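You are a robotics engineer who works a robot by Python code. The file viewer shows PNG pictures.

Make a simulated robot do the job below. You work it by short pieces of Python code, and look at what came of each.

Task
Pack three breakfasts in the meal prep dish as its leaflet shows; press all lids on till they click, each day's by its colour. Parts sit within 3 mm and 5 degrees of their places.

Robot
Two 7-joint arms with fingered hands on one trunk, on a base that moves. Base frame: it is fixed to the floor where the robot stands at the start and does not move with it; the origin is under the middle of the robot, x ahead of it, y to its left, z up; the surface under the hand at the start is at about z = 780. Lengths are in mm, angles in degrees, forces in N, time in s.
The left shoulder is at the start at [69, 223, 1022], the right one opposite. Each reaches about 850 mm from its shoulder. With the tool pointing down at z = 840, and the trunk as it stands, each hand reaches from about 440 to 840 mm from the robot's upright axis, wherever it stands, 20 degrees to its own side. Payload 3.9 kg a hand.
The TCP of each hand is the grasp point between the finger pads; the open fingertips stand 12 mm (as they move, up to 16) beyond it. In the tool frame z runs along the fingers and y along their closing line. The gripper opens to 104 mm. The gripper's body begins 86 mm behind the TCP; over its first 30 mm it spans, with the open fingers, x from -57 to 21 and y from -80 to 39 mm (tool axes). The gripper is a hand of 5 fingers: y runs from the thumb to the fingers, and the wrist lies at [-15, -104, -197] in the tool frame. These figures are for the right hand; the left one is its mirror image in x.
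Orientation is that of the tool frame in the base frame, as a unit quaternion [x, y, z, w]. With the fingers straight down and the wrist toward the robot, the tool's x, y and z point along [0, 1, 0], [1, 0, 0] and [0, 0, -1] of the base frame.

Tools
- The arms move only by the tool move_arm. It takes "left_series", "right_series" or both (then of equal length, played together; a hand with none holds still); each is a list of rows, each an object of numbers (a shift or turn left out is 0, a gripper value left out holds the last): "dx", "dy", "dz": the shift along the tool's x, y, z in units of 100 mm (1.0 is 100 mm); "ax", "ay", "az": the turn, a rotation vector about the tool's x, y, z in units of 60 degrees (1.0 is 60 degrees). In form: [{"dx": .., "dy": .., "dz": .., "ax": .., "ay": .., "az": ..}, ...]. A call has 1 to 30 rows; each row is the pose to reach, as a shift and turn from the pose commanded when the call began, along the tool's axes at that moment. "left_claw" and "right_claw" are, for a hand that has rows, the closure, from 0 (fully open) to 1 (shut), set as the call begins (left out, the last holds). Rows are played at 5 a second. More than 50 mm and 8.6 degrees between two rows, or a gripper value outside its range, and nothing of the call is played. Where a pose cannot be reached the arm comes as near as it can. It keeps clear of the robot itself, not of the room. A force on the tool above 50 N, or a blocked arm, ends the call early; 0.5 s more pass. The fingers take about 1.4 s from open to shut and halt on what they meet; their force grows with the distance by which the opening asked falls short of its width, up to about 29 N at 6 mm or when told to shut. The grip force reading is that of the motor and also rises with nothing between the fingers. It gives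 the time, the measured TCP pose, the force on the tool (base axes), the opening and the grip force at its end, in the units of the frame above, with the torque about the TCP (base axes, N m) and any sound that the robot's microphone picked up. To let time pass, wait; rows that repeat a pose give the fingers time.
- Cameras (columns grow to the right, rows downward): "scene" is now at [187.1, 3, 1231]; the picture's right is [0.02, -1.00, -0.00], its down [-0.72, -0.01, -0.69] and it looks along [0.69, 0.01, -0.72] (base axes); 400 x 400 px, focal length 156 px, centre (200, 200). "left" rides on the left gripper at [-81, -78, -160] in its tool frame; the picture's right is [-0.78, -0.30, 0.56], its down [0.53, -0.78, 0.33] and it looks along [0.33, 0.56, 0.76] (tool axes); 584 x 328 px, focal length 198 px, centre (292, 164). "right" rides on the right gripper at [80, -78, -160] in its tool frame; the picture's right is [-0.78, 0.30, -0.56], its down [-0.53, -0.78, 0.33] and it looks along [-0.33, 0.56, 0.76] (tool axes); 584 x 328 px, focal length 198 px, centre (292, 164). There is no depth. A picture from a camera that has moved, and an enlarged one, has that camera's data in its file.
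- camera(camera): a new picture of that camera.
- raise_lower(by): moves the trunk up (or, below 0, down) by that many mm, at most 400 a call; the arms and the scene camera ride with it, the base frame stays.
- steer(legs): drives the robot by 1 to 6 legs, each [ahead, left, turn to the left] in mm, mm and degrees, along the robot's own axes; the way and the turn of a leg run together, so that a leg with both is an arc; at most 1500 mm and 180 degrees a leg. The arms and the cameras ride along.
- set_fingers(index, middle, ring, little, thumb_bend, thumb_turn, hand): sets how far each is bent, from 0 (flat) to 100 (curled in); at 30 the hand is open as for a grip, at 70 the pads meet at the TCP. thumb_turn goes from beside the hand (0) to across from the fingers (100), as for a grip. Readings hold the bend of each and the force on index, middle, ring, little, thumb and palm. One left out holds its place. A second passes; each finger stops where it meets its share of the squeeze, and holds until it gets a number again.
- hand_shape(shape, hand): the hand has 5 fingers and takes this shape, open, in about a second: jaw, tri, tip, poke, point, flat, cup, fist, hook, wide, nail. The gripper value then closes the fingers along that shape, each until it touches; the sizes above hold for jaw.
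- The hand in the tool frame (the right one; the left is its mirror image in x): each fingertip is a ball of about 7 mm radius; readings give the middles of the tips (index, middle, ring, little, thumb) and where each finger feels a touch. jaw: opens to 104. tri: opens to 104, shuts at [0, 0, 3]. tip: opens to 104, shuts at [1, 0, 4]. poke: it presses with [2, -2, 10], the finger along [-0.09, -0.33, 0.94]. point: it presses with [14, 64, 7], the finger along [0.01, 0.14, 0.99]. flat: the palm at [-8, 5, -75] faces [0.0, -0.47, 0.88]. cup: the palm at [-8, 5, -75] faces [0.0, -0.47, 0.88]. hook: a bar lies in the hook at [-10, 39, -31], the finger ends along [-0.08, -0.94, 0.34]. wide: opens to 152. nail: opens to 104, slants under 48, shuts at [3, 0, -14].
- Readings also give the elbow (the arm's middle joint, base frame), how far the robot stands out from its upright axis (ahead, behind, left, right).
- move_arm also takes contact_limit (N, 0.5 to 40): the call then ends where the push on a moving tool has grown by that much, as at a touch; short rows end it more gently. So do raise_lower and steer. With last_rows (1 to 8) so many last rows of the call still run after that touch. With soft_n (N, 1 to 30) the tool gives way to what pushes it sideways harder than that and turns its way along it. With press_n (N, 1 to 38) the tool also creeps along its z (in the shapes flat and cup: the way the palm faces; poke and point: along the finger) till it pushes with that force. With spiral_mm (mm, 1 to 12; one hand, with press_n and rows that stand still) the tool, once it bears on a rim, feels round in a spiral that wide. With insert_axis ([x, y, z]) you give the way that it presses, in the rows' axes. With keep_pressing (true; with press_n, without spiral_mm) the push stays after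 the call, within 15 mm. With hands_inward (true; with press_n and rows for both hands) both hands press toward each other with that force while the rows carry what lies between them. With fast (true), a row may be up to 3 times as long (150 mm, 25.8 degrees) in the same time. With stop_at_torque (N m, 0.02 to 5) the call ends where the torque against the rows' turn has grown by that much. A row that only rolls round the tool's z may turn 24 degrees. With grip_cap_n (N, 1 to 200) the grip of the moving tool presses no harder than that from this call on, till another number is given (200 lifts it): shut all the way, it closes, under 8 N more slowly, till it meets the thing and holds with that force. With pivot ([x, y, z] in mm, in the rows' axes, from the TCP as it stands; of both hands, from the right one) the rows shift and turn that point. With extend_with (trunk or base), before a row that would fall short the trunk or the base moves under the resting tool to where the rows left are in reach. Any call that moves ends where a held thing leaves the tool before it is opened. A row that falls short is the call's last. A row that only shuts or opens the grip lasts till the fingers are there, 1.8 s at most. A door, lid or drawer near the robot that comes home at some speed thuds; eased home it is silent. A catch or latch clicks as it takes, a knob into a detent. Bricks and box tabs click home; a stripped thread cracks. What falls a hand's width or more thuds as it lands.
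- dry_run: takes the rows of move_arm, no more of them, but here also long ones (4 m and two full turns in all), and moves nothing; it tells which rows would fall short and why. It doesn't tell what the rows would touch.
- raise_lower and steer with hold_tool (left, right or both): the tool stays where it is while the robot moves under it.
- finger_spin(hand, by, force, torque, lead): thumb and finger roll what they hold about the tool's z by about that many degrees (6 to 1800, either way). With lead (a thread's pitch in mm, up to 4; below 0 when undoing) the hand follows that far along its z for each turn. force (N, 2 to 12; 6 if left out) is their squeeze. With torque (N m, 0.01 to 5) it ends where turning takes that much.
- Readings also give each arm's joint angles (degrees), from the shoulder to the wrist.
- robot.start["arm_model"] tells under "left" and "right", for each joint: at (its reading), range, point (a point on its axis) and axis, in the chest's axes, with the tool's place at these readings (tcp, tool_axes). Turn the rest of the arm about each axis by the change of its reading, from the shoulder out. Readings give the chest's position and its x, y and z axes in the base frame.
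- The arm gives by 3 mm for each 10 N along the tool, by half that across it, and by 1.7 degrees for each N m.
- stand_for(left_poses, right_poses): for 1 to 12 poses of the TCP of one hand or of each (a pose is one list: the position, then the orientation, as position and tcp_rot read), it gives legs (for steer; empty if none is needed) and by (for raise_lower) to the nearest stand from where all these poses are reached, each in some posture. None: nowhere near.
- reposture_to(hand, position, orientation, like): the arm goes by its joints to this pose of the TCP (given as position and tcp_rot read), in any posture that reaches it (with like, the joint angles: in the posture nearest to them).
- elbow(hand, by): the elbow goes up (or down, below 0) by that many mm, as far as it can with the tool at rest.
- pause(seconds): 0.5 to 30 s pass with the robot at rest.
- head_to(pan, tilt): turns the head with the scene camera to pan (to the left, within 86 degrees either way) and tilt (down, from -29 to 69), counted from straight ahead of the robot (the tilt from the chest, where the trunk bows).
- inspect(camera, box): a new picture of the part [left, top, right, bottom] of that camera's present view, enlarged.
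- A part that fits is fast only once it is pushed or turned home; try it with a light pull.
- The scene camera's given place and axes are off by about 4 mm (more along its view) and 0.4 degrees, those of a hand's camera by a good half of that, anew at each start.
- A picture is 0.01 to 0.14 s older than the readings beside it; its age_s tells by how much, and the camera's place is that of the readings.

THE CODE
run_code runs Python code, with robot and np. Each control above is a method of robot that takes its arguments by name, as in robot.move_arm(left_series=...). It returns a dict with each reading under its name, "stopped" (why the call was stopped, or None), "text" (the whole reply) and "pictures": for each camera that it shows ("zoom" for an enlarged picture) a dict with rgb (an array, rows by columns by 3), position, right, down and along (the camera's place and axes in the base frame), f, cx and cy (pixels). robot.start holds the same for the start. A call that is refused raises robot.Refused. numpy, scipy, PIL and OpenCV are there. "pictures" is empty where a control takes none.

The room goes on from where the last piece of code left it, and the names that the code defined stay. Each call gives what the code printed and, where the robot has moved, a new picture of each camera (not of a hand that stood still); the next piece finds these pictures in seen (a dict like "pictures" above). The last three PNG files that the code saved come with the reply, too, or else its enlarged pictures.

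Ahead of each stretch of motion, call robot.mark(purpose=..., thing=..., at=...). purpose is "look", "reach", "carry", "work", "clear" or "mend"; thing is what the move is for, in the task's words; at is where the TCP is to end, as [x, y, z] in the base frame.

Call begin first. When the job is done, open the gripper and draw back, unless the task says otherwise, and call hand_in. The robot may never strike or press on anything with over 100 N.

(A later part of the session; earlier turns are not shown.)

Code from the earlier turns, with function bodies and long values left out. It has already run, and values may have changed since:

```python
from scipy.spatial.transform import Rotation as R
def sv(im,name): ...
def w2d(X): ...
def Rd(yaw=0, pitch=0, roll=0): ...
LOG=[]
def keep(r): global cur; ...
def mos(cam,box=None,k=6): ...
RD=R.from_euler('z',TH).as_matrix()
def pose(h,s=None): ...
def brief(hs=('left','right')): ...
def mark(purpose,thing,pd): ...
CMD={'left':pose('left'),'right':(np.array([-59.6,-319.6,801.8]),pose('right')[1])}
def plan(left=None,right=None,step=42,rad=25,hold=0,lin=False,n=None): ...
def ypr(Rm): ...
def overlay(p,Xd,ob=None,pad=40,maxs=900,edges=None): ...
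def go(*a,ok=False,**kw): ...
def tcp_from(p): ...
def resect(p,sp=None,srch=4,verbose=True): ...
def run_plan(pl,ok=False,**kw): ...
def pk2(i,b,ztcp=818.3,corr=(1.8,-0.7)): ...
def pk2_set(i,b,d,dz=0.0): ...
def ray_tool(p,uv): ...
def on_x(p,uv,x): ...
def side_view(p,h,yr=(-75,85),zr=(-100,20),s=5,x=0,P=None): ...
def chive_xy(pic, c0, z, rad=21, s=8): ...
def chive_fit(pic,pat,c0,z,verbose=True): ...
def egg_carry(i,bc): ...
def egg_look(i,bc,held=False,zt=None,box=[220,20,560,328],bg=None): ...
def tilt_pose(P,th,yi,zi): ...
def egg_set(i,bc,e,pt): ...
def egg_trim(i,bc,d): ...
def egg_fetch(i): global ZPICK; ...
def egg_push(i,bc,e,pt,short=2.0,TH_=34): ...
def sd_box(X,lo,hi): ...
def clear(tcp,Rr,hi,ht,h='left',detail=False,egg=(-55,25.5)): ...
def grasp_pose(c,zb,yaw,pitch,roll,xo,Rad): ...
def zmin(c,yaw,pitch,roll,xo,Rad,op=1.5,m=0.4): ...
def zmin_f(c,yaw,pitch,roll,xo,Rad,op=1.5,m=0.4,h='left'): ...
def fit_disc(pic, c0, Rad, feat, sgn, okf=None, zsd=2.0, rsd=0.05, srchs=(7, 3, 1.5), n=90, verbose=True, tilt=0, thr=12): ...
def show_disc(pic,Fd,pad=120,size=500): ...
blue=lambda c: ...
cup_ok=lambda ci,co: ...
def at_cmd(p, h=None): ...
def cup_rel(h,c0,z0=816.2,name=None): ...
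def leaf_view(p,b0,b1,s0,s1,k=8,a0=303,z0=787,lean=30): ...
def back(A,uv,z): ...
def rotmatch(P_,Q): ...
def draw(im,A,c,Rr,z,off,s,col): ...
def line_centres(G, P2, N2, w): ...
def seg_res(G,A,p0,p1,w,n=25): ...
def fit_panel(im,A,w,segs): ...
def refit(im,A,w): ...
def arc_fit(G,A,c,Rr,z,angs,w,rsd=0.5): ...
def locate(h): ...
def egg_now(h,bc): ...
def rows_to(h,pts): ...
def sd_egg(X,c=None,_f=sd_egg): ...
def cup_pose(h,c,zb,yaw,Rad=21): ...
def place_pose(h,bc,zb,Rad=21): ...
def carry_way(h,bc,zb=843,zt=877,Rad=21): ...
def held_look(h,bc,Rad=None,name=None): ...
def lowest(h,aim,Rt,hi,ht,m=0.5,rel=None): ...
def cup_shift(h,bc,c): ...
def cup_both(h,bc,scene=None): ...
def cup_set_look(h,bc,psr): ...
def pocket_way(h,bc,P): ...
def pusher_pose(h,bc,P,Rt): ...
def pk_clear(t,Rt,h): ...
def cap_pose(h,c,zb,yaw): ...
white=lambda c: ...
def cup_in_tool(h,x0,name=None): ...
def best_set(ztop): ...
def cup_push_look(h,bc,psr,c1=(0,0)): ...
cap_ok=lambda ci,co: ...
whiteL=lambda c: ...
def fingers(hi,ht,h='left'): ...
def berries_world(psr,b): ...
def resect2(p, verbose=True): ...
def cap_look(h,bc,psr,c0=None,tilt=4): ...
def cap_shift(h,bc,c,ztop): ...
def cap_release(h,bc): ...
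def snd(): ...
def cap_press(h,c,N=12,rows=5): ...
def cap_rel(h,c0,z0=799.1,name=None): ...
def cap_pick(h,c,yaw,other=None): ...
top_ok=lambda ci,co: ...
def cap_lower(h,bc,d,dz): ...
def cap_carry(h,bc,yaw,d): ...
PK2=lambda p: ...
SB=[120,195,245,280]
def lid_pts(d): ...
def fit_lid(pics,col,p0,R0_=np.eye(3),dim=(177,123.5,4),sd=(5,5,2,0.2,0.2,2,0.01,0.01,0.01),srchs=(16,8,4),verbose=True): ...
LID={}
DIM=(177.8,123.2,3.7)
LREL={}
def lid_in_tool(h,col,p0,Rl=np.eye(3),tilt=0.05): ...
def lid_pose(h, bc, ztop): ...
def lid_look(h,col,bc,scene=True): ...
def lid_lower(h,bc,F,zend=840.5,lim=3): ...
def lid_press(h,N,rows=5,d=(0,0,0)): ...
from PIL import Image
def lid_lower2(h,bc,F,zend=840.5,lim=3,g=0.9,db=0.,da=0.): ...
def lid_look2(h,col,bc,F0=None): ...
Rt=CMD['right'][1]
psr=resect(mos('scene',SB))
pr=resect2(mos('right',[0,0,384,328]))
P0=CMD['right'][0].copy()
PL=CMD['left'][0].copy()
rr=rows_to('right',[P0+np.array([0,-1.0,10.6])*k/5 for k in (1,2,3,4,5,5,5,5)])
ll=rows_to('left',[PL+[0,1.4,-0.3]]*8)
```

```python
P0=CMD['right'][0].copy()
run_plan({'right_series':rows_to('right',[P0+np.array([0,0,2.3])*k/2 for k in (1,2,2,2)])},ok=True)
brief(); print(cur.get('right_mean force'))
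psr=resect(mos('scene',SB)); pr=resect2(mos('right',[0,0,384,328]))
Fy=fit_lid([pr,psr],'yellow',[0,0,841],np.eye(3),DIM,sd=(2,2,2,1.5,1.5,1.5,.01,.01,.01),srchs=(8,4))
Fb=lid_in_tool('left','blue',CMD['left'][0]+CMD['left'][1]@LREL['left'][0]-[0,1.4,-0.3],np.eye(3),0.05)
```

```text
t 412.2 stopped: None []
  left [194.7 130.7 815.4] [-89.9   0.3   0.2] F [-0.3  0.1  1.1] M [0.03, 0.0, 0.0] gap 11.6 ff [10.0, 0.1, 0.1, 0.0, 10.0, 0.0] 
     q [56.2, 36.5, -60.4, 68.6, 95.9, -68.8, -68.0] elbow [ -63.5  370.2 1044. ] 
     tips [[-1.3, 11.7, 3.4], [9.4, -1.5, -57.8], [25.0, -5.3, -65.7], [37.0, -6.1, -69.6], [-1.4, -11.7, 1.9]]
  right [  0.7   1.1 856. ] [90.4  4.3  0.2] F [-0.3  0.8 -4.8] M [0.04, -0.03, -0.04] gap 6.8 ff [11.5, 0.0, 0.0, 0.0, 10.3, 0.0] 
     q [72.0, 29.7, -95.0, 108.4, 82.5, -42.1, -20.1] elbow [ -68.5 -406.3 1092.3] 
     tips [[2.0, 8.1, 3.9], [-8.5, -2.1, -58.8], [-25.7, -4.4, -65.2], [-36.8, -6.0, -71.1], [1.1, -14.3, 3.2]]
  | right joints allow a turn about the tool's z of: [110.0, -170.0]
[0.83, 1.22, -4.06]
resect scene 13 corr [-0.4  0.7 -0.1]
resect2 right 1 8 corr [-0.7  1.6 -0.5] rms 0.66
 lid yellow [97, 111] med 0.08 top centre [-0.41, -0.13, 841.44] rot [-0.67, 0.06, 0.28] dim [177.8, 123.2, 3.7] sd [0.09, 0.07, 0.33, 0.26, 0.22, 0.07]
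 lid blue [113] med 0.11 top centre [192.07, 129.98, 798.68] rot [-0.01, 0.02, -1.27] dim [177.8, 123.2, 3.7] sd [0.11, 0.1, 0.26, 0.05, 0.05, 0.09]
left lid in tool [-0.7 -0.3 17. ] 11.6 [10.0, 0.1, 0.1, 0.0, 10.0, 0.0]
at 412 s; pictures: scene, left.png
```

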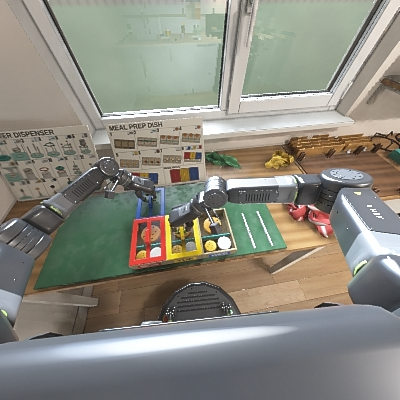

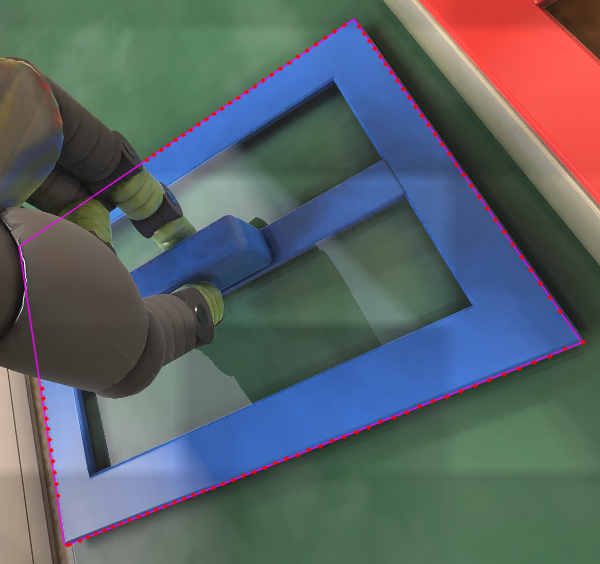

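```python
mark('clear','yellow lid (TUE)',(0,-370,930))
P0=CMD['right'][0].copy()
for k in range(2):
    run_plan({'right_series':rows_to('right',[P0-[0,0,1.5]]*2)},ok=True,right_claw=0.66)
    if not cur['stopped']: break
    print(cur['stopped'])
brief(('right',))
p=CMD['left'][0]; t,Rt=lid_pose('left',-126,856); print(t,ypr(Rt))
pr_=CMD['right'][0]
L=[((p[0],p[1],910),None),((t[0],t[1],910),Rt),(t,None)]
Rr=[((pr_[0],pr_[1],900),None),((0,-370,935),Rd(90))]
pl=plan(left=L,right=Rr,step=34,rad=14,hold=1); print(len(pl['right_series']))
print(robot.dry_run(**pl)['text'][:600])
```

```text
t 413.1 stopped: None []
  right [  0.6   1.5 855.6] [90.4  4.3  0.2] F [-0.5  0.7  0.4] M [-0.04, -0.02, 0.0] gap 16.9 ff [0.1, 0.1, 0.1, 0.1, 0.0, 0.0] 
     q [71.9, 29.6, -95.0, 108.3, 82.5, -42.1, -20.2] elbow [ -67.9 -403.4 1096.8] 
     tips [[2.1, 13.6, 3.8], [-9.4, -2.7, -57.9], [-24.8, -5.6, -65.7], [-36.9, -5.9, -70.3], [0.0, -20.9, 2.7]]
  | right joints allow a turn about the tool's z of: [110.0, -170.0]
[   0.7 -126.3  873. ] [-88.7  -0.    0. ]
17
every row is in reach
left fingertips at the last pose, as now bent (base frame): [[435.0, -105.0, 869.0], [448.0, -96.0, 931.0], [464.0, -98.0, 938.0], [476.0, -101.0, 943.0], [443.0, -84.0, 871.0]]
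right fingertips at the last pose, as now bent (base frame): [[362.0, -305.0, 926.0], [364.0, -330.0, 985.0], [378.0, -339.0, 993.0], [389.0, -343.0, 998.0], [348.0, -348.0, 927.0]]
at 413 s; pictures: scene, right
```

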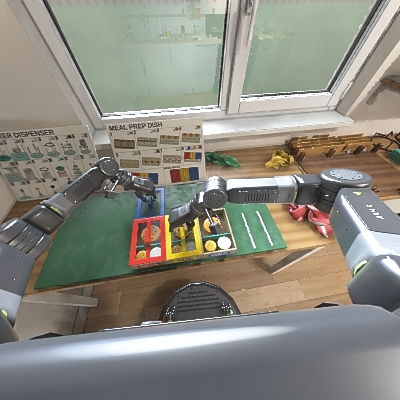

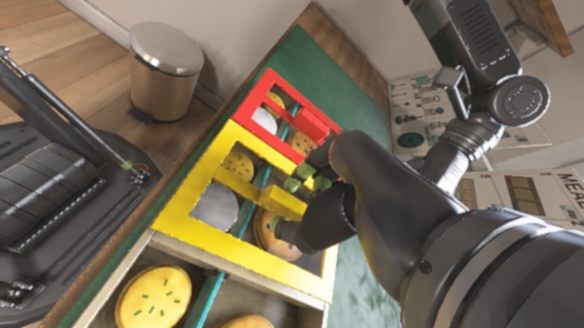

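```python
mark('carry','blue lid (WED)',t)
go(left=L,right=Rr,step=34,rad=14,hold=1,ok=True)
if not cur['stopped']: F=lid_look2('left','blue',-126)
```

```text
t 417.7 stopped: None []
  left [   1.6 -124.3  873.4] [-88.9   0.3   0.2] F [-0.4  0.3 -0.7] M [-0.06, 0.02, 0.0] gap 10.6 ff [10.4, 0.1, 0.1, 0.0, 10.4, 0.0] 
     q [57.2, 19.4, -74.3, 106.8, 62.9, -64.2, -5.6] elbow [ -36.   278.2 1024. ] 
     tips [[-1.3, 11.7, 3.4], [9.4, -1.5, -57.8], [25.8, -4.3, -65.1], [37.1, -4.9, -69.5], [-0.8, -12.2, 3.0]]
  right [   0.  -370.9  931.5] [90.2  0.2  0.4] F [-0.8 -0.3  0.2] M [0.03, -0.02, 0.02] gap 36.7 ff [0.0, 0.0, 0.0, 0.0, 0.0, 0.1] 
     q [73.4, 77.3, -80.9, 102.3, 120.8, -71.8, -77.6] elbow [-270.6 -561.3 1170. ] 
     tips [[0.9, 25.2, 3.7], [-7.8, -3.9, -47.1], [-24.7, -7.1, -56.7], [-37.4, -8.6, -62.0], [0.2, -25.4, 3.5]]
  | left joints allow a turn about the tool's z of: [170.0, -90.0]
  | right joints allow a turn about the tool's z of: [200.0, -130.0]
resect2 left 0 6 corr [-0.4  1.1  0.4] rms 0.52
left tcp [   1.3 -123.8  874.9] [-89.    0.2   0.2] cmd [   0.7 -126.3  873. ] read [   1.6 -124.3  873.4] [-0.3, 0.4, -0.7] [10.4, 0.1, 0.1, 0.0, 10.4, 0.0] [-1.3, 11.7, 3.4] [-0.8, -12.2, 3.0]
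no walls
resect scene 0 corr [0. 0. 0.]
 lid blue [107] med 0.03 top centre [-0.56, -123.57, 857.62] rot [0.28, 0.24, 1.58] dim [177.8, 123.2, 3.7] sd [0.12, 0.12, 0.57, 0.61, 0.41, 0.1]
 lid blue [107, 90] med 0.25 top centre [-0.38, -123.55, 858.4] rot [1.11, 0.93, 1.55] dim [177.8, 123.2, 3.7] sd [0.09, 0.1, 0.33, 0.33, 0.23, 0.08]
  off [-0.38, 2.45, 18.4] in tool [-1.8 -0.3 16.5]
at 418 s; pictures: scene, right, left, a.png, b.png
```

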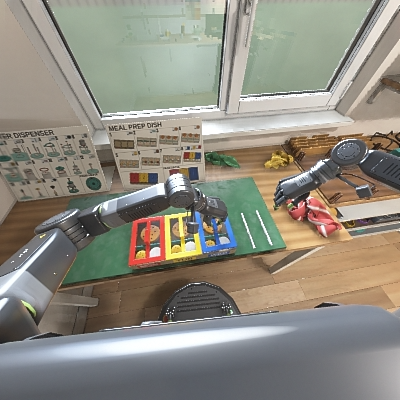

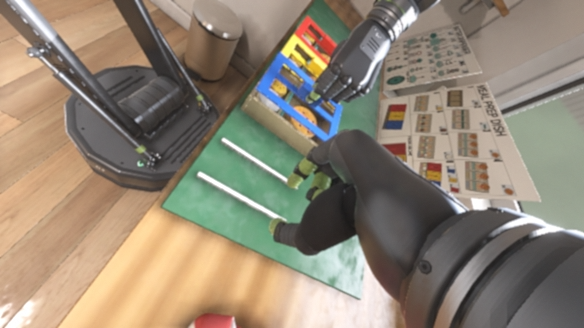

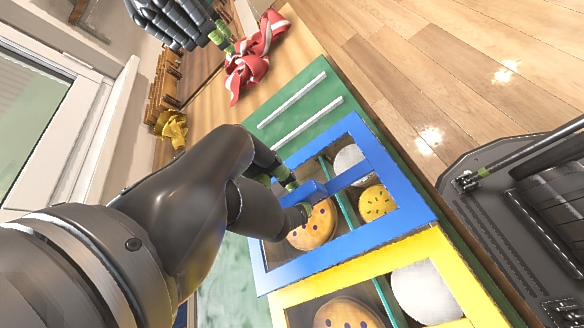

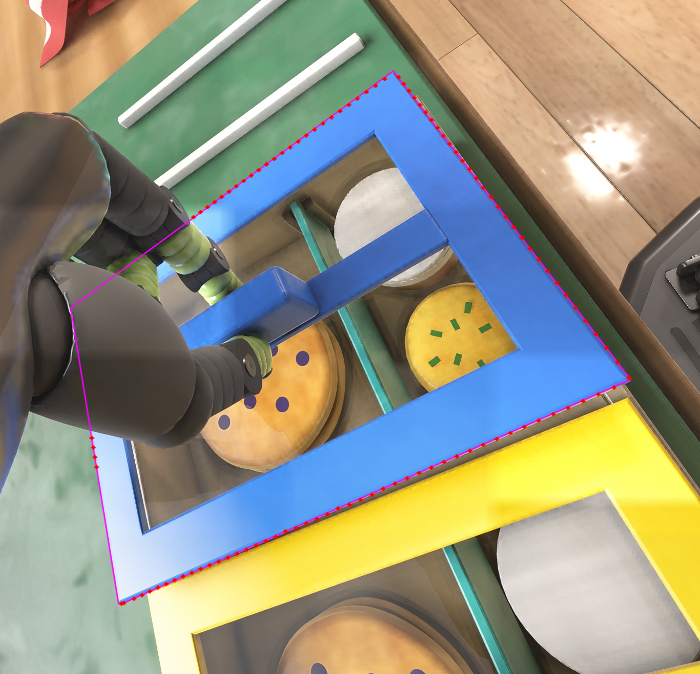

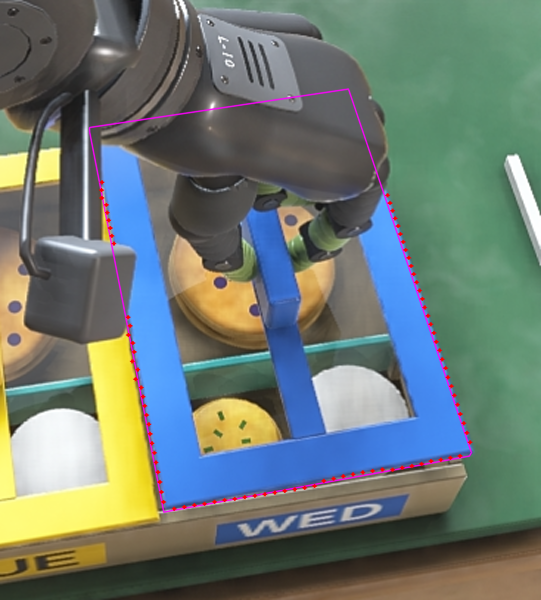

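```python
def shifted(p,d):
    q=dict(p); q['position']=p['position']+RD@np.array(d,float); return q
def lid_look3(h='left',col='blue',bc=-126):
    pr=resect2(mos(h,[200,0,584,328])); ps=shifted(mos('scene',SB),(-0.4,0.65,0))
    fx=(2,2,0.05,.05,.05,1.5,.01,.01,.01)
    fit_lid([ps],'red',[0,126,840.7],np.eye(3),DIM,sd=fx,srchs=(8,4)); fit_lid([ps],'yellow',[0,0,840.9],np.eye(3),DIM,sd=fx,srchs=(8,4))
    Fy=fit_lid([pr],'yellow',[0,0,840.9],np.eye(3),DIM,sd=fx,srchs=(8,4))
    pt,Rt=tcp_from(pr); print(h,'tcp',pt,ypr(Rt),'read',pose(h)[0],cur[h+'_ft_force'],cur[h+'_finger forces'])
    p0=pt+Rt@LREL[h][0]; R0=Rt@LREL[h][1]
    F=fit_lid([pr],col,p0,R0,DIM,sd=(2,2,2,1.5,1.5,1.5,.01,.01,.01))
    F2=fit_lid([pr,ps],col,F[0],F[1],DIM,sd=(2,2,2,2,2,1.5,.01,.01,.01),srchs=(8,4)); LREL[h]=(Rt.T@(F2[0]-pt),Rt.T@F2[1])
    sv(overlay(pr,F2[4],F2[3][0],maxs=700,pad=150),'a.png'); sv(overlay(ps,F2[4],F2[3][1],maxs=600,pad=60),'b.png'); CMD[h]=(pt,CMD[h][1]); print('  off',(F2[0]-[0,bc,840]).round(2).tolist(),'in tool',LREL[h][0].round(1)); return F2
F=lid_look3()
```

```text
resect2 left 0 6 corr [-0.4  1.1  0.4] rms 0.52
 lid red [139] med 0.2 top centre [0.5, 125.94, 840.69] rot [-0.01, 0.03, 0.16] dim [177.8, 123.2, 3.7] sd [0.14, 0.08, 0.05, 0.05, 0.05, 0.09]
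 lid yellow [112] med 0.12 top centre [-0.19, -0.19, 840.9] rot [-0.0, 0.02, 0.33] dim [177.8, 123.2, 3.7] sd [0.14, 0.08, 0.05, 0.05, 0.05, 0.09]
 lid yellow [59] med 0.03 top centre [-0.52, -0.15, 840.9] rot [0.0, -0.0, 0.25] dim [177.8, 123.2, 3.7] sd [0.16, 0.09, 0.05, 0.05, 0.05, 0.1]
left tcp [   1.3 -123.8  874.9] [-89.    0.2   0.2] read [   1.6 -124.3  873.4] [-0.3, 0.4, -0.7] [10.4, 0.1, 0.1, 0.0, 10.4, 0.0]
 lid blue [105] med 0.05 top centre [-0.52, -123.51, 857.97] rot [0.7, 0.5, 1.55] dim [177.8, 123.2, 3.7] sd [0.12, 0.13, 0.6, 0.66, 0.46, 0.1]
 lid blue [106, 94] med 0.16 top centre [-0.43, -123.59, 858.14] rot [0.8, 0.71, 1.55] dim [177.8, 123.2, 3.7] sd [0.09, 0.08, 0.3, 0.32, 0.22, 0.07]
  off [-0.43, 2.41, 18.14] in tool [-1.8 -0.3 16.7]
at 418 s; pictures: a.png, b.png
```

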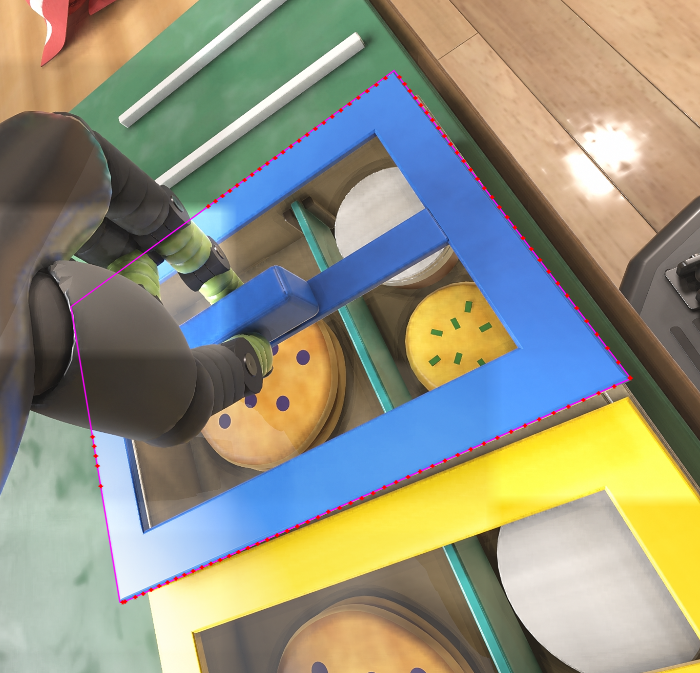

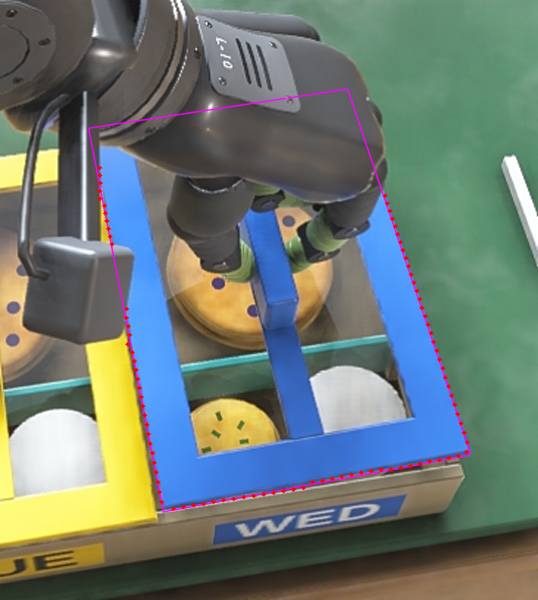

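```python
mark('carry','blue lid (WED)',(1,-126,859))
lid_lower2('left',-126,F,zend=848.5,g=0.7,db=-0.1,da=-0.2)
F=lid_look3()
```

```text
None []
resect2 left 0 3 corr [ 0.2  1.5 -0.1] rms 0.47
 lid red [126] med 0.15 top centre [0.67, 125.87, 840.69] rot [-0.01, 0.02, 0.13] dim [177.8, 123.2, 3.7] sd [0.13, 0.08, 0.05, 0.05, 0.05, 0.09]
 lid yellow [109] med 0.07 top centre [-0.37, -0.23, 840.9] rot [0.0, 0.01, 0.27] dim [177.8, 123.2, 3.7] sd [0.15, 0.08, 0.05, 0.05, 0.05, 0.09]
 lid yellow [58] med 0.01 top centre [0.39, -0.63, 840.9] rot [0.0, -0.0, 0.26] dim [177.8, 123.2, 3.7] sd [0.16, 0.08, 0.05, 0.05, 0.05, 0.09]
left tcp [   2.8 -127.1  862.9] [-90.    0.7   0.6] read [   2.4 -126.6  863.6] [-0.1, 0.1, -1.4] [10.5, 0.0, 0.0, 0.1, 10.5, 0.0]
 lid blue [108] med 0.03 top centre [1.0, -127.07, 845.9] rot [0.23, 0.15, 0.49] dim [177.8, 123.2, 3.7] sd [0.12, 0.12, 0.54, 0.59, 0.41, 0.1]
 lid blue [110, 98] med 0.12 top centre [1.08, -127.0, 846.3] rot [0.5, 0.48, 0.46] dim [177.8, 123.2, 3.7] sd [0.09, 0.08, 0.31, 0.34, 0.22, 0.07]
  off [1.08, -1.0, 6.3] in tool [-1.8 -0.3 16.6]
at 419 s; pictures: scene, left, a.png, b.png
```

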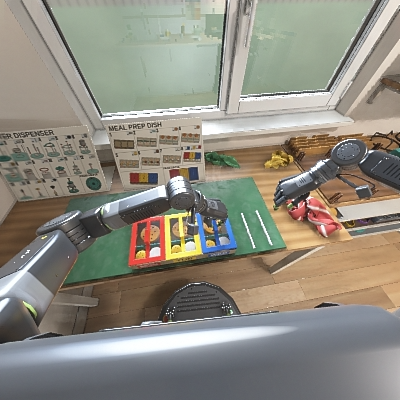

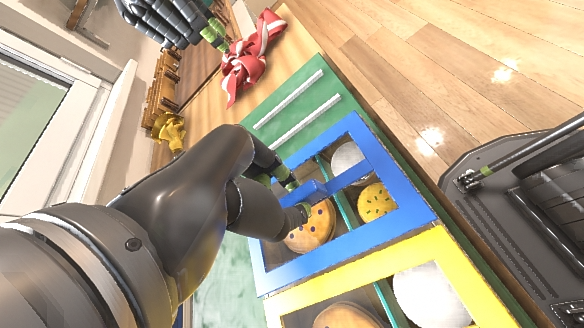

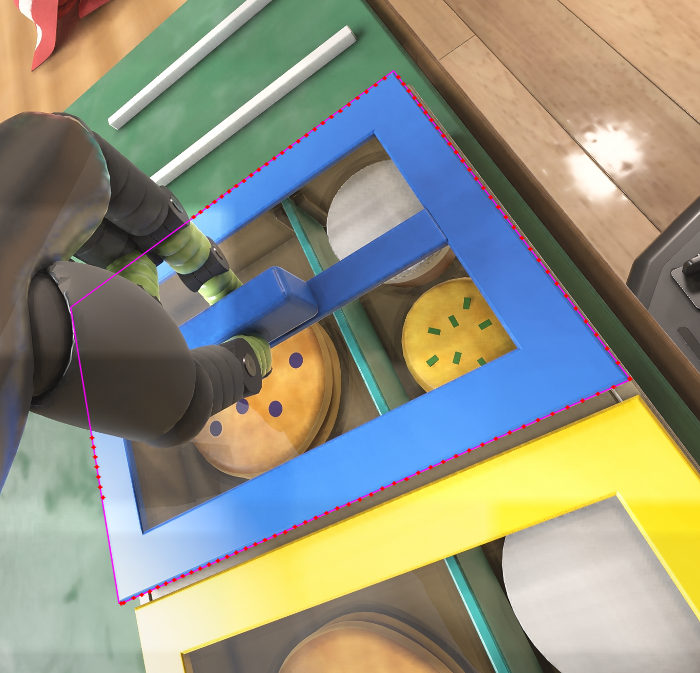

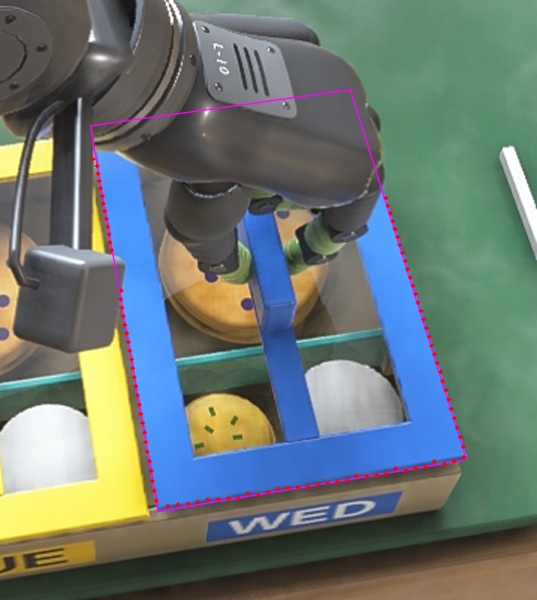

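```python
h='left'; P_,Rt=CMD[h]; P2=P_+[-1.0,0.7,0]
rv=np.array([-0.25,-0.25,-0.25]); R2=R.from_rotvec(rv,degrees=True).as_matrix()@Rt
r0=rows_to(h,[P2-[0,0,z] for z in (0,1,2.5,4,5.5,6.5)]); a=np.degrees((R.from_matrix(Rt).inv()*R.from_matrix(R2)).as_rotvec())/60
for r in r0: r.update(ax=float(a[0]),ay=float(a[1]),az=float(a[2]))
run_plan({'left_series':r0},ok=True,contact_limit=3); print(cur['stopped'],snd()); CMD[h]=(CMD[h][0],R2)
F=lid_look3()
```

```text
stopped in row 6 (left hand): the force on the tool changed by as much as was asked; the commanded pose now lies on the row's line, as far along as the tool got []
resect2 left 0 2 corr [-0.5  0.8 -0.5] rms 0.39
 lid red [112] med 0.13 top centre [0.73, 125.89, 840.69] rot [-0.01, 0.01, 0.15] dim [177.8, 123.2, 3.7] sd [0.15, 0.08, 0.05, 0.05, 0.05, 0.09]
 lid yellow [108] med 0.11 top centre [-0.28, -0.3, 840.9] rot [0.0, 0.01, 0.35] dim [177.8, 123.2, 3.7] sd [0.15, 0.08, 0.05, 0.05, 0.05, 0.09]
 lid yellow [58] med 0.01 top centre [0.47, -0.6, 840.9] rot [-0.0, -0.0, 0.18] dim [177.8, 123.2, 3.7] sd [0.16, 0.08, 0.05, 0.05, 0.05, 0.09]
left tcp [   1.3 -126.3  857. ] [-90.6   0.7   1.1] read [   1.6 -127.6  858.7] [0.8, -0.1, -0.4] [11.3, 0.0, 0.1, 0.0, 11.1, 0.1]
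 lid blue [107] med 0.04 top centre [-0.29, -126.43, 840.23] rot [-0.15, 0.03, 0.04] dim [177.8, 123.2, 3.7] sd [0.11, 0.12, 0.53, 0.58, 0.4, 0.1]
 lid blue [107, 102] med 0.13 top centre [-0.19, -126.31, 840.93] rot [0.42, 0.56, -0.02] dim [177.8, 123.2, 3.7] sd [0.09, 0.08, 0.36, 0.37, 0.25, 0.07]
  off [-0.19, -0.31, 0.93] in tool [-1.8 -0.2 16.1]
at 422 s; pictures: scene, left, a.png, b.png
```

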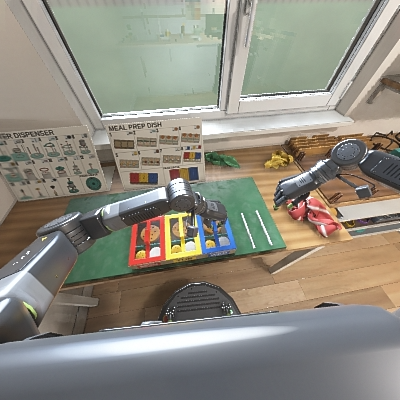

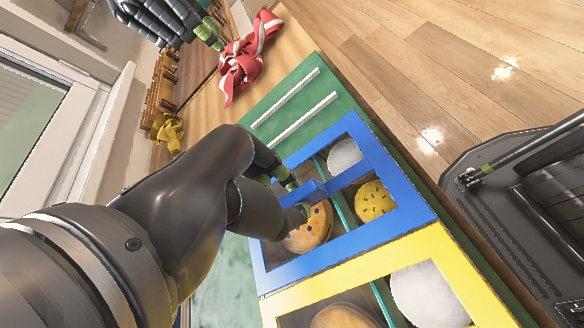

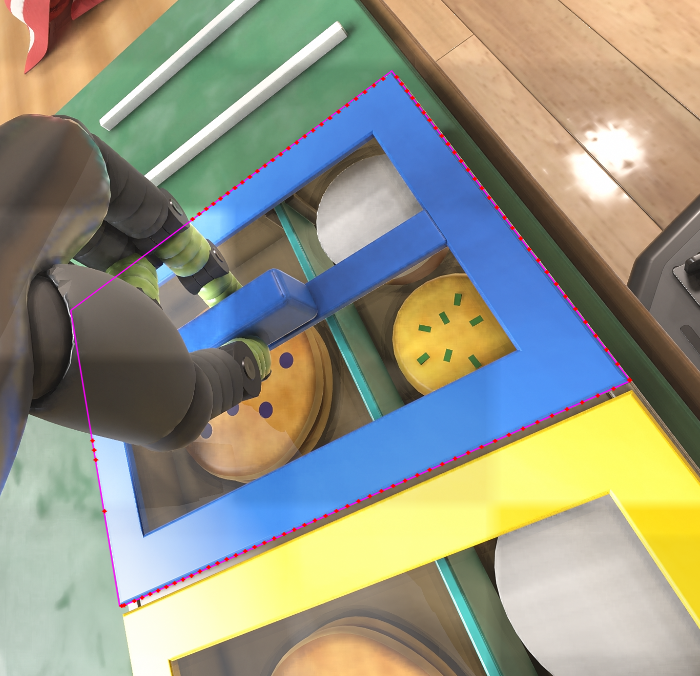

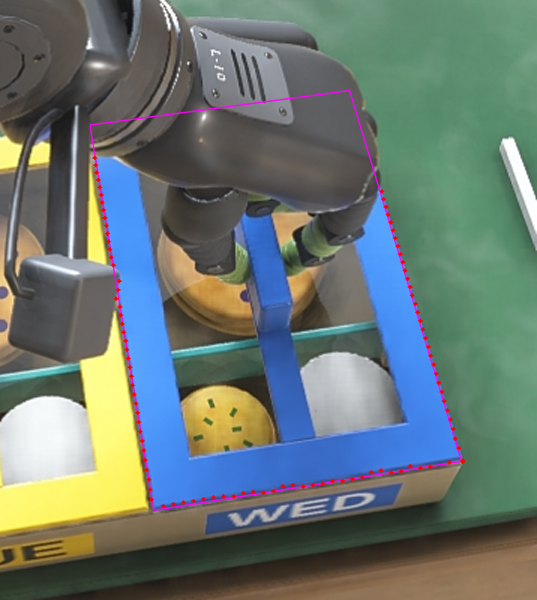

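```python
mark('work','blue lid (WED)',(1,-126,855))
lid_press('left',22,d=(0.1,0,0)); brief(('left',))
```

```text
None ['heard: snap'] [   2.6 -128.3  854. ] [0.4, 3.8, 18.2] [-0.36, 3.37, 16.08] [12.2, 0.0, 0.1, 0.1, 15.4, 0.0] [-2.0, 10.2, 3.4] [-1.6, -12.8, 2.0]
t 423.1 stopped: None [('heard', 'snap')]
  left [   2.6 -128.3  854. ] [-90.4   1.3   1.4] F [-0.9  3.7 18.2] M [0.04, 0.02, 0.0] gap 13.0 ff [12.2, 0.0, 0.1, 0.1, 15.4, 0.0] 
     q [55.1, 19.3, -75.4, 104.9, 61.5, -60.9, -9.2] elbow [ -41.   279.3 1013. ] 
     tips [[-2.0, 10.2, 3.4], [9.4, -1.5, -57.8], [25.8, -4.3, -65.1], [37.1, -4.9, -69.5], [-1.6, -12.8, 2.0]]
  | left joints allow a turn about the tool's z of: [170.0, -100.0]
  | heard: snap
at 423 s; pictures: scene, left
```

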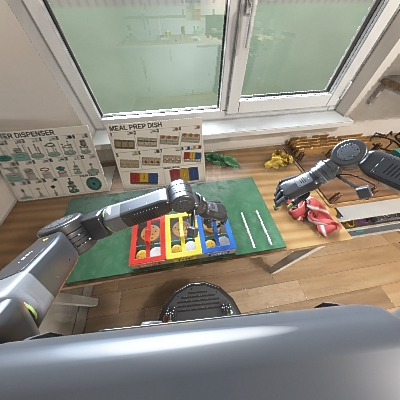

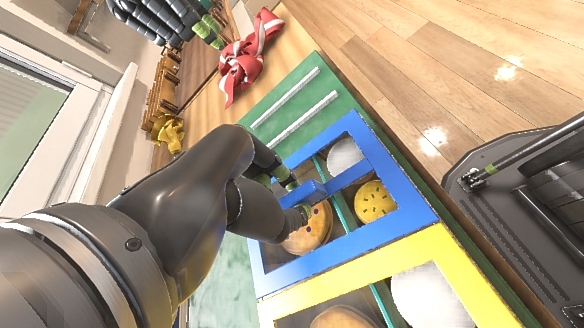

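```python
P0=CMD['left'][0].copy()
run_plan({'left_series':rows_to('left',[P0+np.array([0,0.6,12.0])*k/5 for k in (1,2,3,4,5,5,5)])},ok=True)
brief(('left',)); print(cur.get('left_mean force'))
F=lid_look3()
```

```text
t 424.7 stopped: None []
  left [   2.4 -127.6  855.2] [-90.5   1.    1.1] F [-0.7 -1.2  0.8] M [-0.01, 0.0, 0.05] gap 12.0 ff [12.2, 0.0, 0.0, 0.0, 10.2, 0.0] 
     q [55.3, 19.6, -75.2, 105.3, 62.0, -61.4, -9.0] elbow [ -40.5  279.2 1015.6] 
     tips [[-1.6, 11.6, 3.5], [9.4, -1.5, -57.8], [25.8, -4.3, -65.1], [37.1, -4.9, -69.5], [-0.9, -11.6, 2.0]]
  | left joints allow a turn about the tool's z of: [170.0, -100.0]
[-2.08, -1.66, 0.67]
resect2 left 0 2 corr [ 0.7  2.  -0.1] rms 0.69
 lid red [111] med 0.13 top centre [0.78, 125.9, 840.69] rot [-0.01, 0.0, 0.13] dim [177.8, 123.2, 3.7] sd [0.14, 0.09, 0.05, 0.05, 0.05, 0.09]
 lid yellow [115] med 0.15 top centre [-0.22, -0.33, 840.9] rot [0.0, 0.02, 0.37] dim [177.8, 123.2, 3.7] sd [0.14, 0.08, 0.05, 0.05, 0.05, 0.09]
 lid yellow [58] med 0.01 top centre [-0.01, -0.49, 840.9] rot [-0.0, -0.0, 0.21] dim [177.8, 123.2, 3.7] sd [0.16, 0.08, 0.05, 0.05, 0.05, 0.09]
left tcp [   1.5 -126.4  855.5] [-90.6   0.9   1.1] read [   2.4 -127.6  855.2] [-1.1, -0.9, 0.8] [12.2, 0.0, 0.0, 0.0, 10.2, 0.0]
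 lid blue [110] med 0.04 top centre [-0.42, -126.17, 839.64] rot [-0.17, 0.05, -0.03] dim [177.8, 123.2, 3.7] sd [0.11, 0.11, 0.48, 0.55, 0.4, 0.1]
 lid blue [109, 101] med 0.1 top centre [-0.26, -126.05, 840.51] rot [0.53, 0.8, -0.08] dim [177.8, 123.2, 3.7] sd [0.09, 0.07, 0.29, 0.32, 0.21, 0.07]
  off [-0.26, -0.05, 0.51] in tool [-2.  -0.6 15. ]
at 425 s; pictures: scene, a.png, b.png
```

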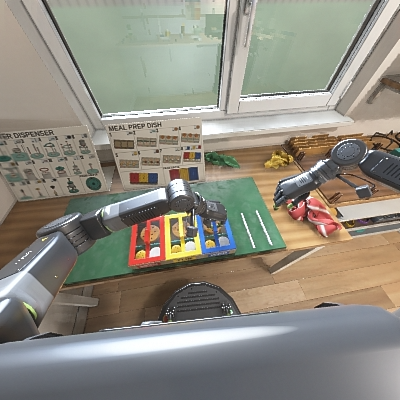

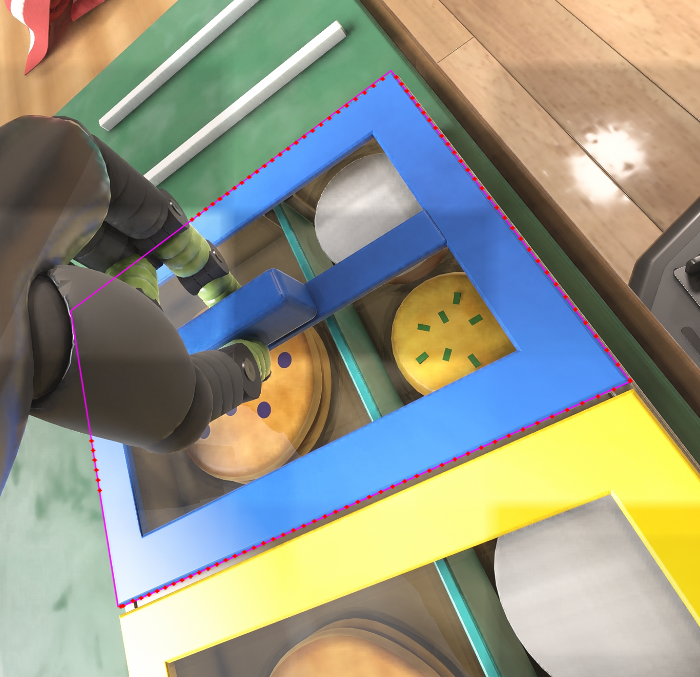

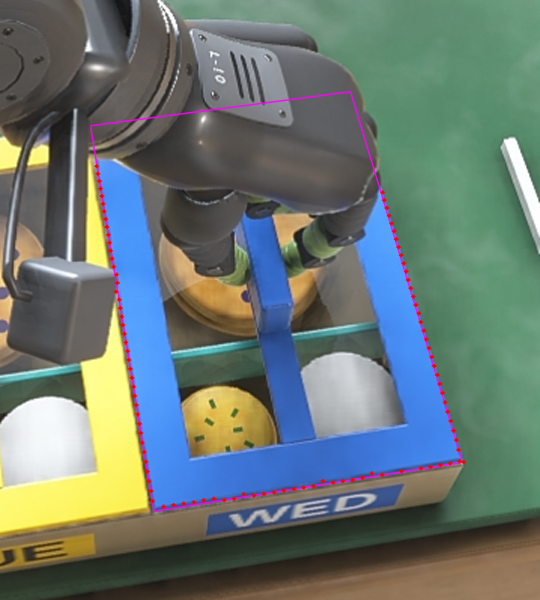

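```python
P0=CMD['left'][0].copy()
run_plan({'left_series':rows_to('left',[P0+np.array([-0.4,-0.3,1.5])]*3)},ok=True)
brief(('left',)); print(cur.get('left_mean force'))
F=lid_look3()
```

```text
t 425.4 stopped: None []
  left [   1.9 -127.3  855.7] [-90.4   0.9   1.1] F [-1.2 -2.2 -1.8] M [0.0, 0.02, 0.02] gap 10.8 ff [11.5, 0.1, 0.0, 0.0, 9.6, 0.0] 
     q [55.4, 19.6, -75.2, 105.6, 61.8, -61.6, -8.7] elbow [ -40.5  279.2 1015.6] 
     tips [[-1.6, 11.6, 3.5], [9.4, -1.5, -57.8], [25.8, -4.3, -65.1], [37.1, -4.9, -69.5], [-0.4, -12.0, 3.0]]
  | left joints allow a turn about the tool's z of: [170.0, -100.0]
[-1.29, -2.08, -1.31]
resect2 left 0 2 corr [ 0.2  1.8 -0.2] rms 0.61
 lid red [108] med 0.15 top centre [0.72, 125.94, 840.69] rot [-0.01, 0.0, 0.17] dim [177.8, 123.2, 3.7] sd [0.15, 0.09, 0.05, 0.05, 0.05, 0.1]
 lid yellow [115] med 0.15 top centre [-0.26, -0.3, 840.9] rot [0.0, 0.02, 0.35] dim [177.8, 123.2, 3.7] sd [0.15, 0.08, 0.05, 0.05, 0.05, 0.09]
 lid yellow [58] med 0.01 top centre [0.34, -0.67, 840.9] rot [-0.0, -0.0, 0.23] dim [177.8, 123.2, 3.7] sd [0.16, 0.08, 0.05, 0.05, 0.05, 0.09]
left tcp [   1.4 -126.4  855.3] [-90.5   0.9   1.1] read [   1.9 -127.3  855.7] [-1.9, -1.7, -1.8] [11.5, 0.1, 0.0, 0.0, 9.6, 0.0]
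 lid blue [111] med 0.04 top centre [-0.03, -126.41, 839.06] rot [-0.06, 0.12, -0.02] dim [177.8, 123.2, 3.7] sd [0.11, 0.11, 0.46, 0.54, 0.4, 0.1]
 lid blue [111, 101] med 0.15 top centre [0.07, -126.26, 839.71] rot [0.37, 0.66, -0.07] dim [177.8, 123.2, 3.7] sd [0.09, 0.08, 0.3, 0.33, 0.22, 0.07]
  off [0.07, -0.26, -0.29] in tool [-1.7 -0.4 15.5]
at 425 s; pictures: scene, a.png, b.png
```

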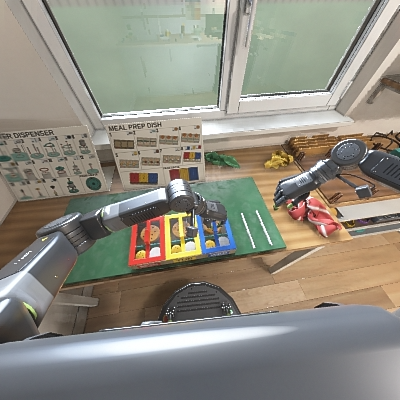

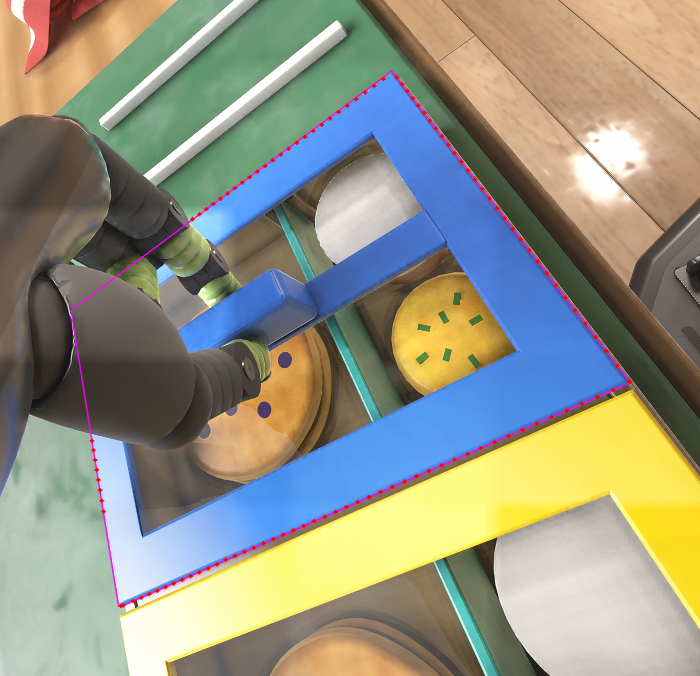

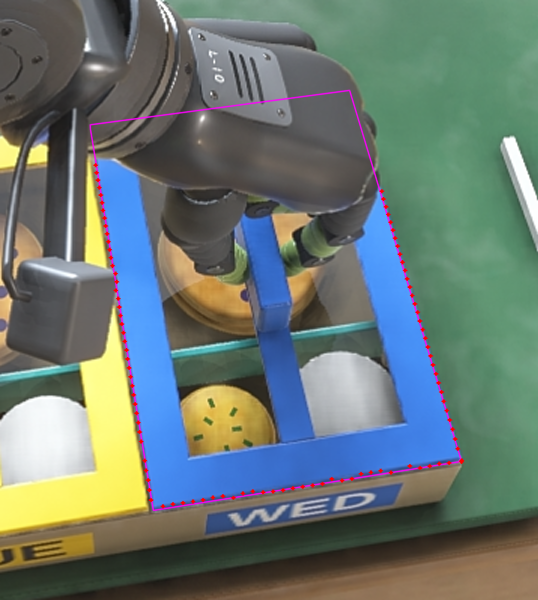

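```python
P0=CMD['left'][0].copy()
run_plan({'left_series':rows_to('left',[P0+np.array([-0.4,-0.8,1.3])]*3)},ok=True)
brief(('left',)); print(cur.get('left_mean force'))
F=lid_look3()
```

```text
t 426.1 stopped: None []
  left [   1.  -127.2  856.4] [-90.4   0.9   1.1] F [-0.5  0.  -4.9] M [0.04, -0.01, 0.03] gap 10.3 ff [9.8, 0.1, 0.0, 0.2, 9.7, 0.1] 
     q [55.4, 19.5, -75.2, 105.6, 61.7, -61.7, -8.6] elbow [ -41.2  277.9 1014.8] 
     tips [[-1.6, 11.6, 3.5], [9.4, -1.5, -57.8], [25.8, -4.3, -65.1], [37.1, -4.9, -69.5], [-1.0, -12.7, 2.6]]
  | left joints allow a turn about the tool's z of: [170.0, -100.0]
[-0.58, -0.66, -4.69]
resect2 left 0 2 corr [ 0.2  1.8 -0.2] rms 0.6
 lid red [108] med 0.14 top centre [0.83, 125.88, 840.69] rot [-0.01, 0.0, 0.16] dim [177.8, 123.2, 3.7] sd [0.15, 0.09, 0.05, 0.05, 0.05, 0.1]
 lid yellow [112] med 0.13 top centre [-0.21, -0.33, 840.9] rot [0.0, 0.02, 0.38] dim [177.8, 123.2, 3.7] sd [0.15, 0.08, 0.05, 0.05, 0.05, 0.09]
 lid yellow [58] med 0.01 top centre [0.35, -0.68, 840.9] rot [-0.0, -0.0, 0.24] dim [177.8, 123.2, 3.7] sd [0.16, 0.08, 0.05, 0.05, 0.05, 0.09]
left tcp [   1.1 -126.9  855.7] [-90.5   0.9   1.2] read [   1.  -127.2  856.4] [-0.5, 0.2, -4.9] [9.8, 0.1, 0.0, 0.2, 9.7, 0.1]
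 lid blue [109] med 0.04 top centre [-0.01, -126.41, 838.94] rot [-0.12, 0.09, -0.0] dim [177.8, 123.2, 3.7] sd [0.11, 0.12, 0.53, 0.59, 0.4, 0.1]
 lid blue [109, 100] med 0.15 top centre [0.11, -126.25, 839.76] rot [0.47, 0.72, -0.06] dim [177.8, 123.2, 3.7] sd [0.09, 0.08, 0.32, 0.35, 0.23, 0.07]
  off [0.11, -0.25, -0.24] in tool [-1.3 -0.9 15.9]
at 426 s; pictures: scene, a.png, b.png
```

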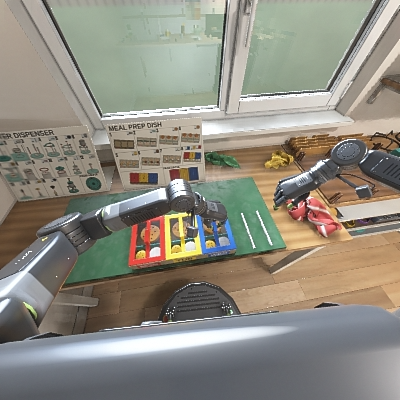

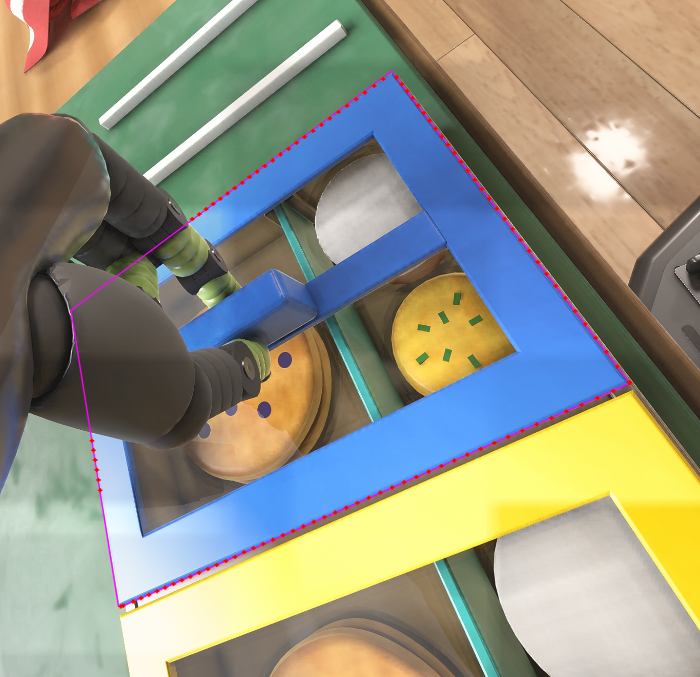

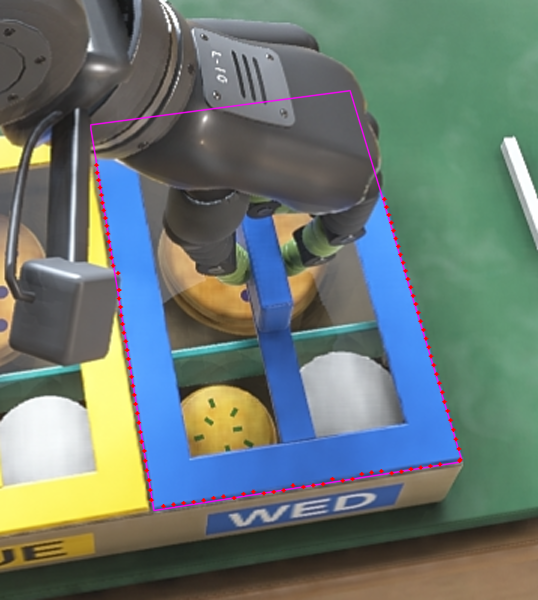

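```python
mark('clear','blue lid (WED)',(20,240,970))
P0=CMD['left'][0].copy()
for k in range(2):
    run_plan({'left_series':rows_to('left',[P0-[0,0,1.8]]*2)},ok=True,left_claw=0.66)
    if not cur['stopped']: break
    print(cur['stopped'])
brief(('left',))
ps=robot.camera(camera='scene')['pictures']['scene']
for u,v in ((17,203),(2,222)):
    d=ps['along']*ps['f']+np.array(ps['right'])*(u-ps['cx'])+np.array(ps['down'])*(v-ps['cy']); s=(786-ps['position'][2])/d[2]; print('wall foot',w2d(ps['position']+s*d))
print('max left elbow b so far',max(w2d(np.array(l['left_elbow']))[1] for l in LOG if 'left_elbow' in l))
p=CMD['left'][0]; L=[((p[0],p[1],925),None),((20,240,970),Rd(-55))]
pl=plan(left=L,step=40,rad=25); print(robot.dry_run(**pl)['text'][:300])
```

```text
t 427.0 stopped: None []
  left [   0.7 -127.3  856.8] [-90.4   0.9   1.1] F [-0.4 -0.6 -0.2] M [0.0, -0.01, -0.01] gap 19.4 ff [0.0, 0.1, 0.0, 0.1, 0.1, 0.0] 
     q [55.4, 19.5, -75.2, 105.6, 61.7, -61.7, -8.6] elbow [ -41.2  277.9 1014.8] 
     tips [[-0.1, 16.9, 3.8], [9.0, -3.0, -57.8], [25.1, -5.8, -63.7], [37.2, -6.2, -69.5], [0.1, -17.9, 3.0]]
  | left joints allow a turn about the tool's z of: [170.0, -100.0]
wall foot [305.7 768.3 786. ]
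wall foot [203.5 778.9 786. ]
max left elbow b so far 563.9296287926791
every row is in reach
left fingertips at the last pose, as now bent (base frame): [[582.0, 222.0, 968.0], [583.0, 250.0, 1024.0], [597.0, 257.0, 1034.0], [607.0, 262.0, 1039.0], [569.0, 267.0, 968.0]]
at 427 s; pictures: scene, left
```

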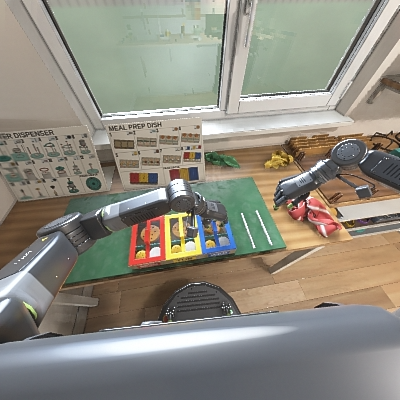

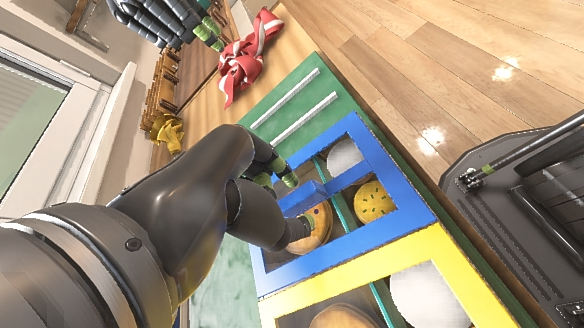

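```python
go(left=L,step=40,rad=25,ok=True)
ps=mos('scene',[120,195,250,280]); Image.fromarray(ps['rgb']).save('final_scene.png')
pl_=mos('left',[200,0,584,260],k=3); Image.fromarray(pl_['rgb']).save('final_left.png')
pr_=mos('right',[200,0,400,170],k=5); Image.fromarray(pr_['rgb']).save('final_right.png')
```

```text
t 430.5 stopped: None []
  left [ 19.  240.4 971.9] [-54.9   0.6   0.3] F [-0.2 -0.7  1.2] M [0.0, 0.0, -0.02] gap 35.3 ff [0.0, 0.0, 0.1, 0.0, 0.0, 0.0] 
     q [46.1, 89.9, -50.4, 129.6, 95.1, -48.9, -14.8] elbow [-259.2  531.3 1190.9] 
     tips [[-0.4, 25.1, 4.2], [8.7, -3.8, -47.9], [25.9, -6.8, -56.2], [36.8, -8.3, -61.8], [-0.1, -25.8, 3.6]]
  | left joints allow a turn about the tool's z of: [190.0, -40.0]
at 431 s; pictures: scene, left, final_scene.png, final_left.png, final_right.png
```

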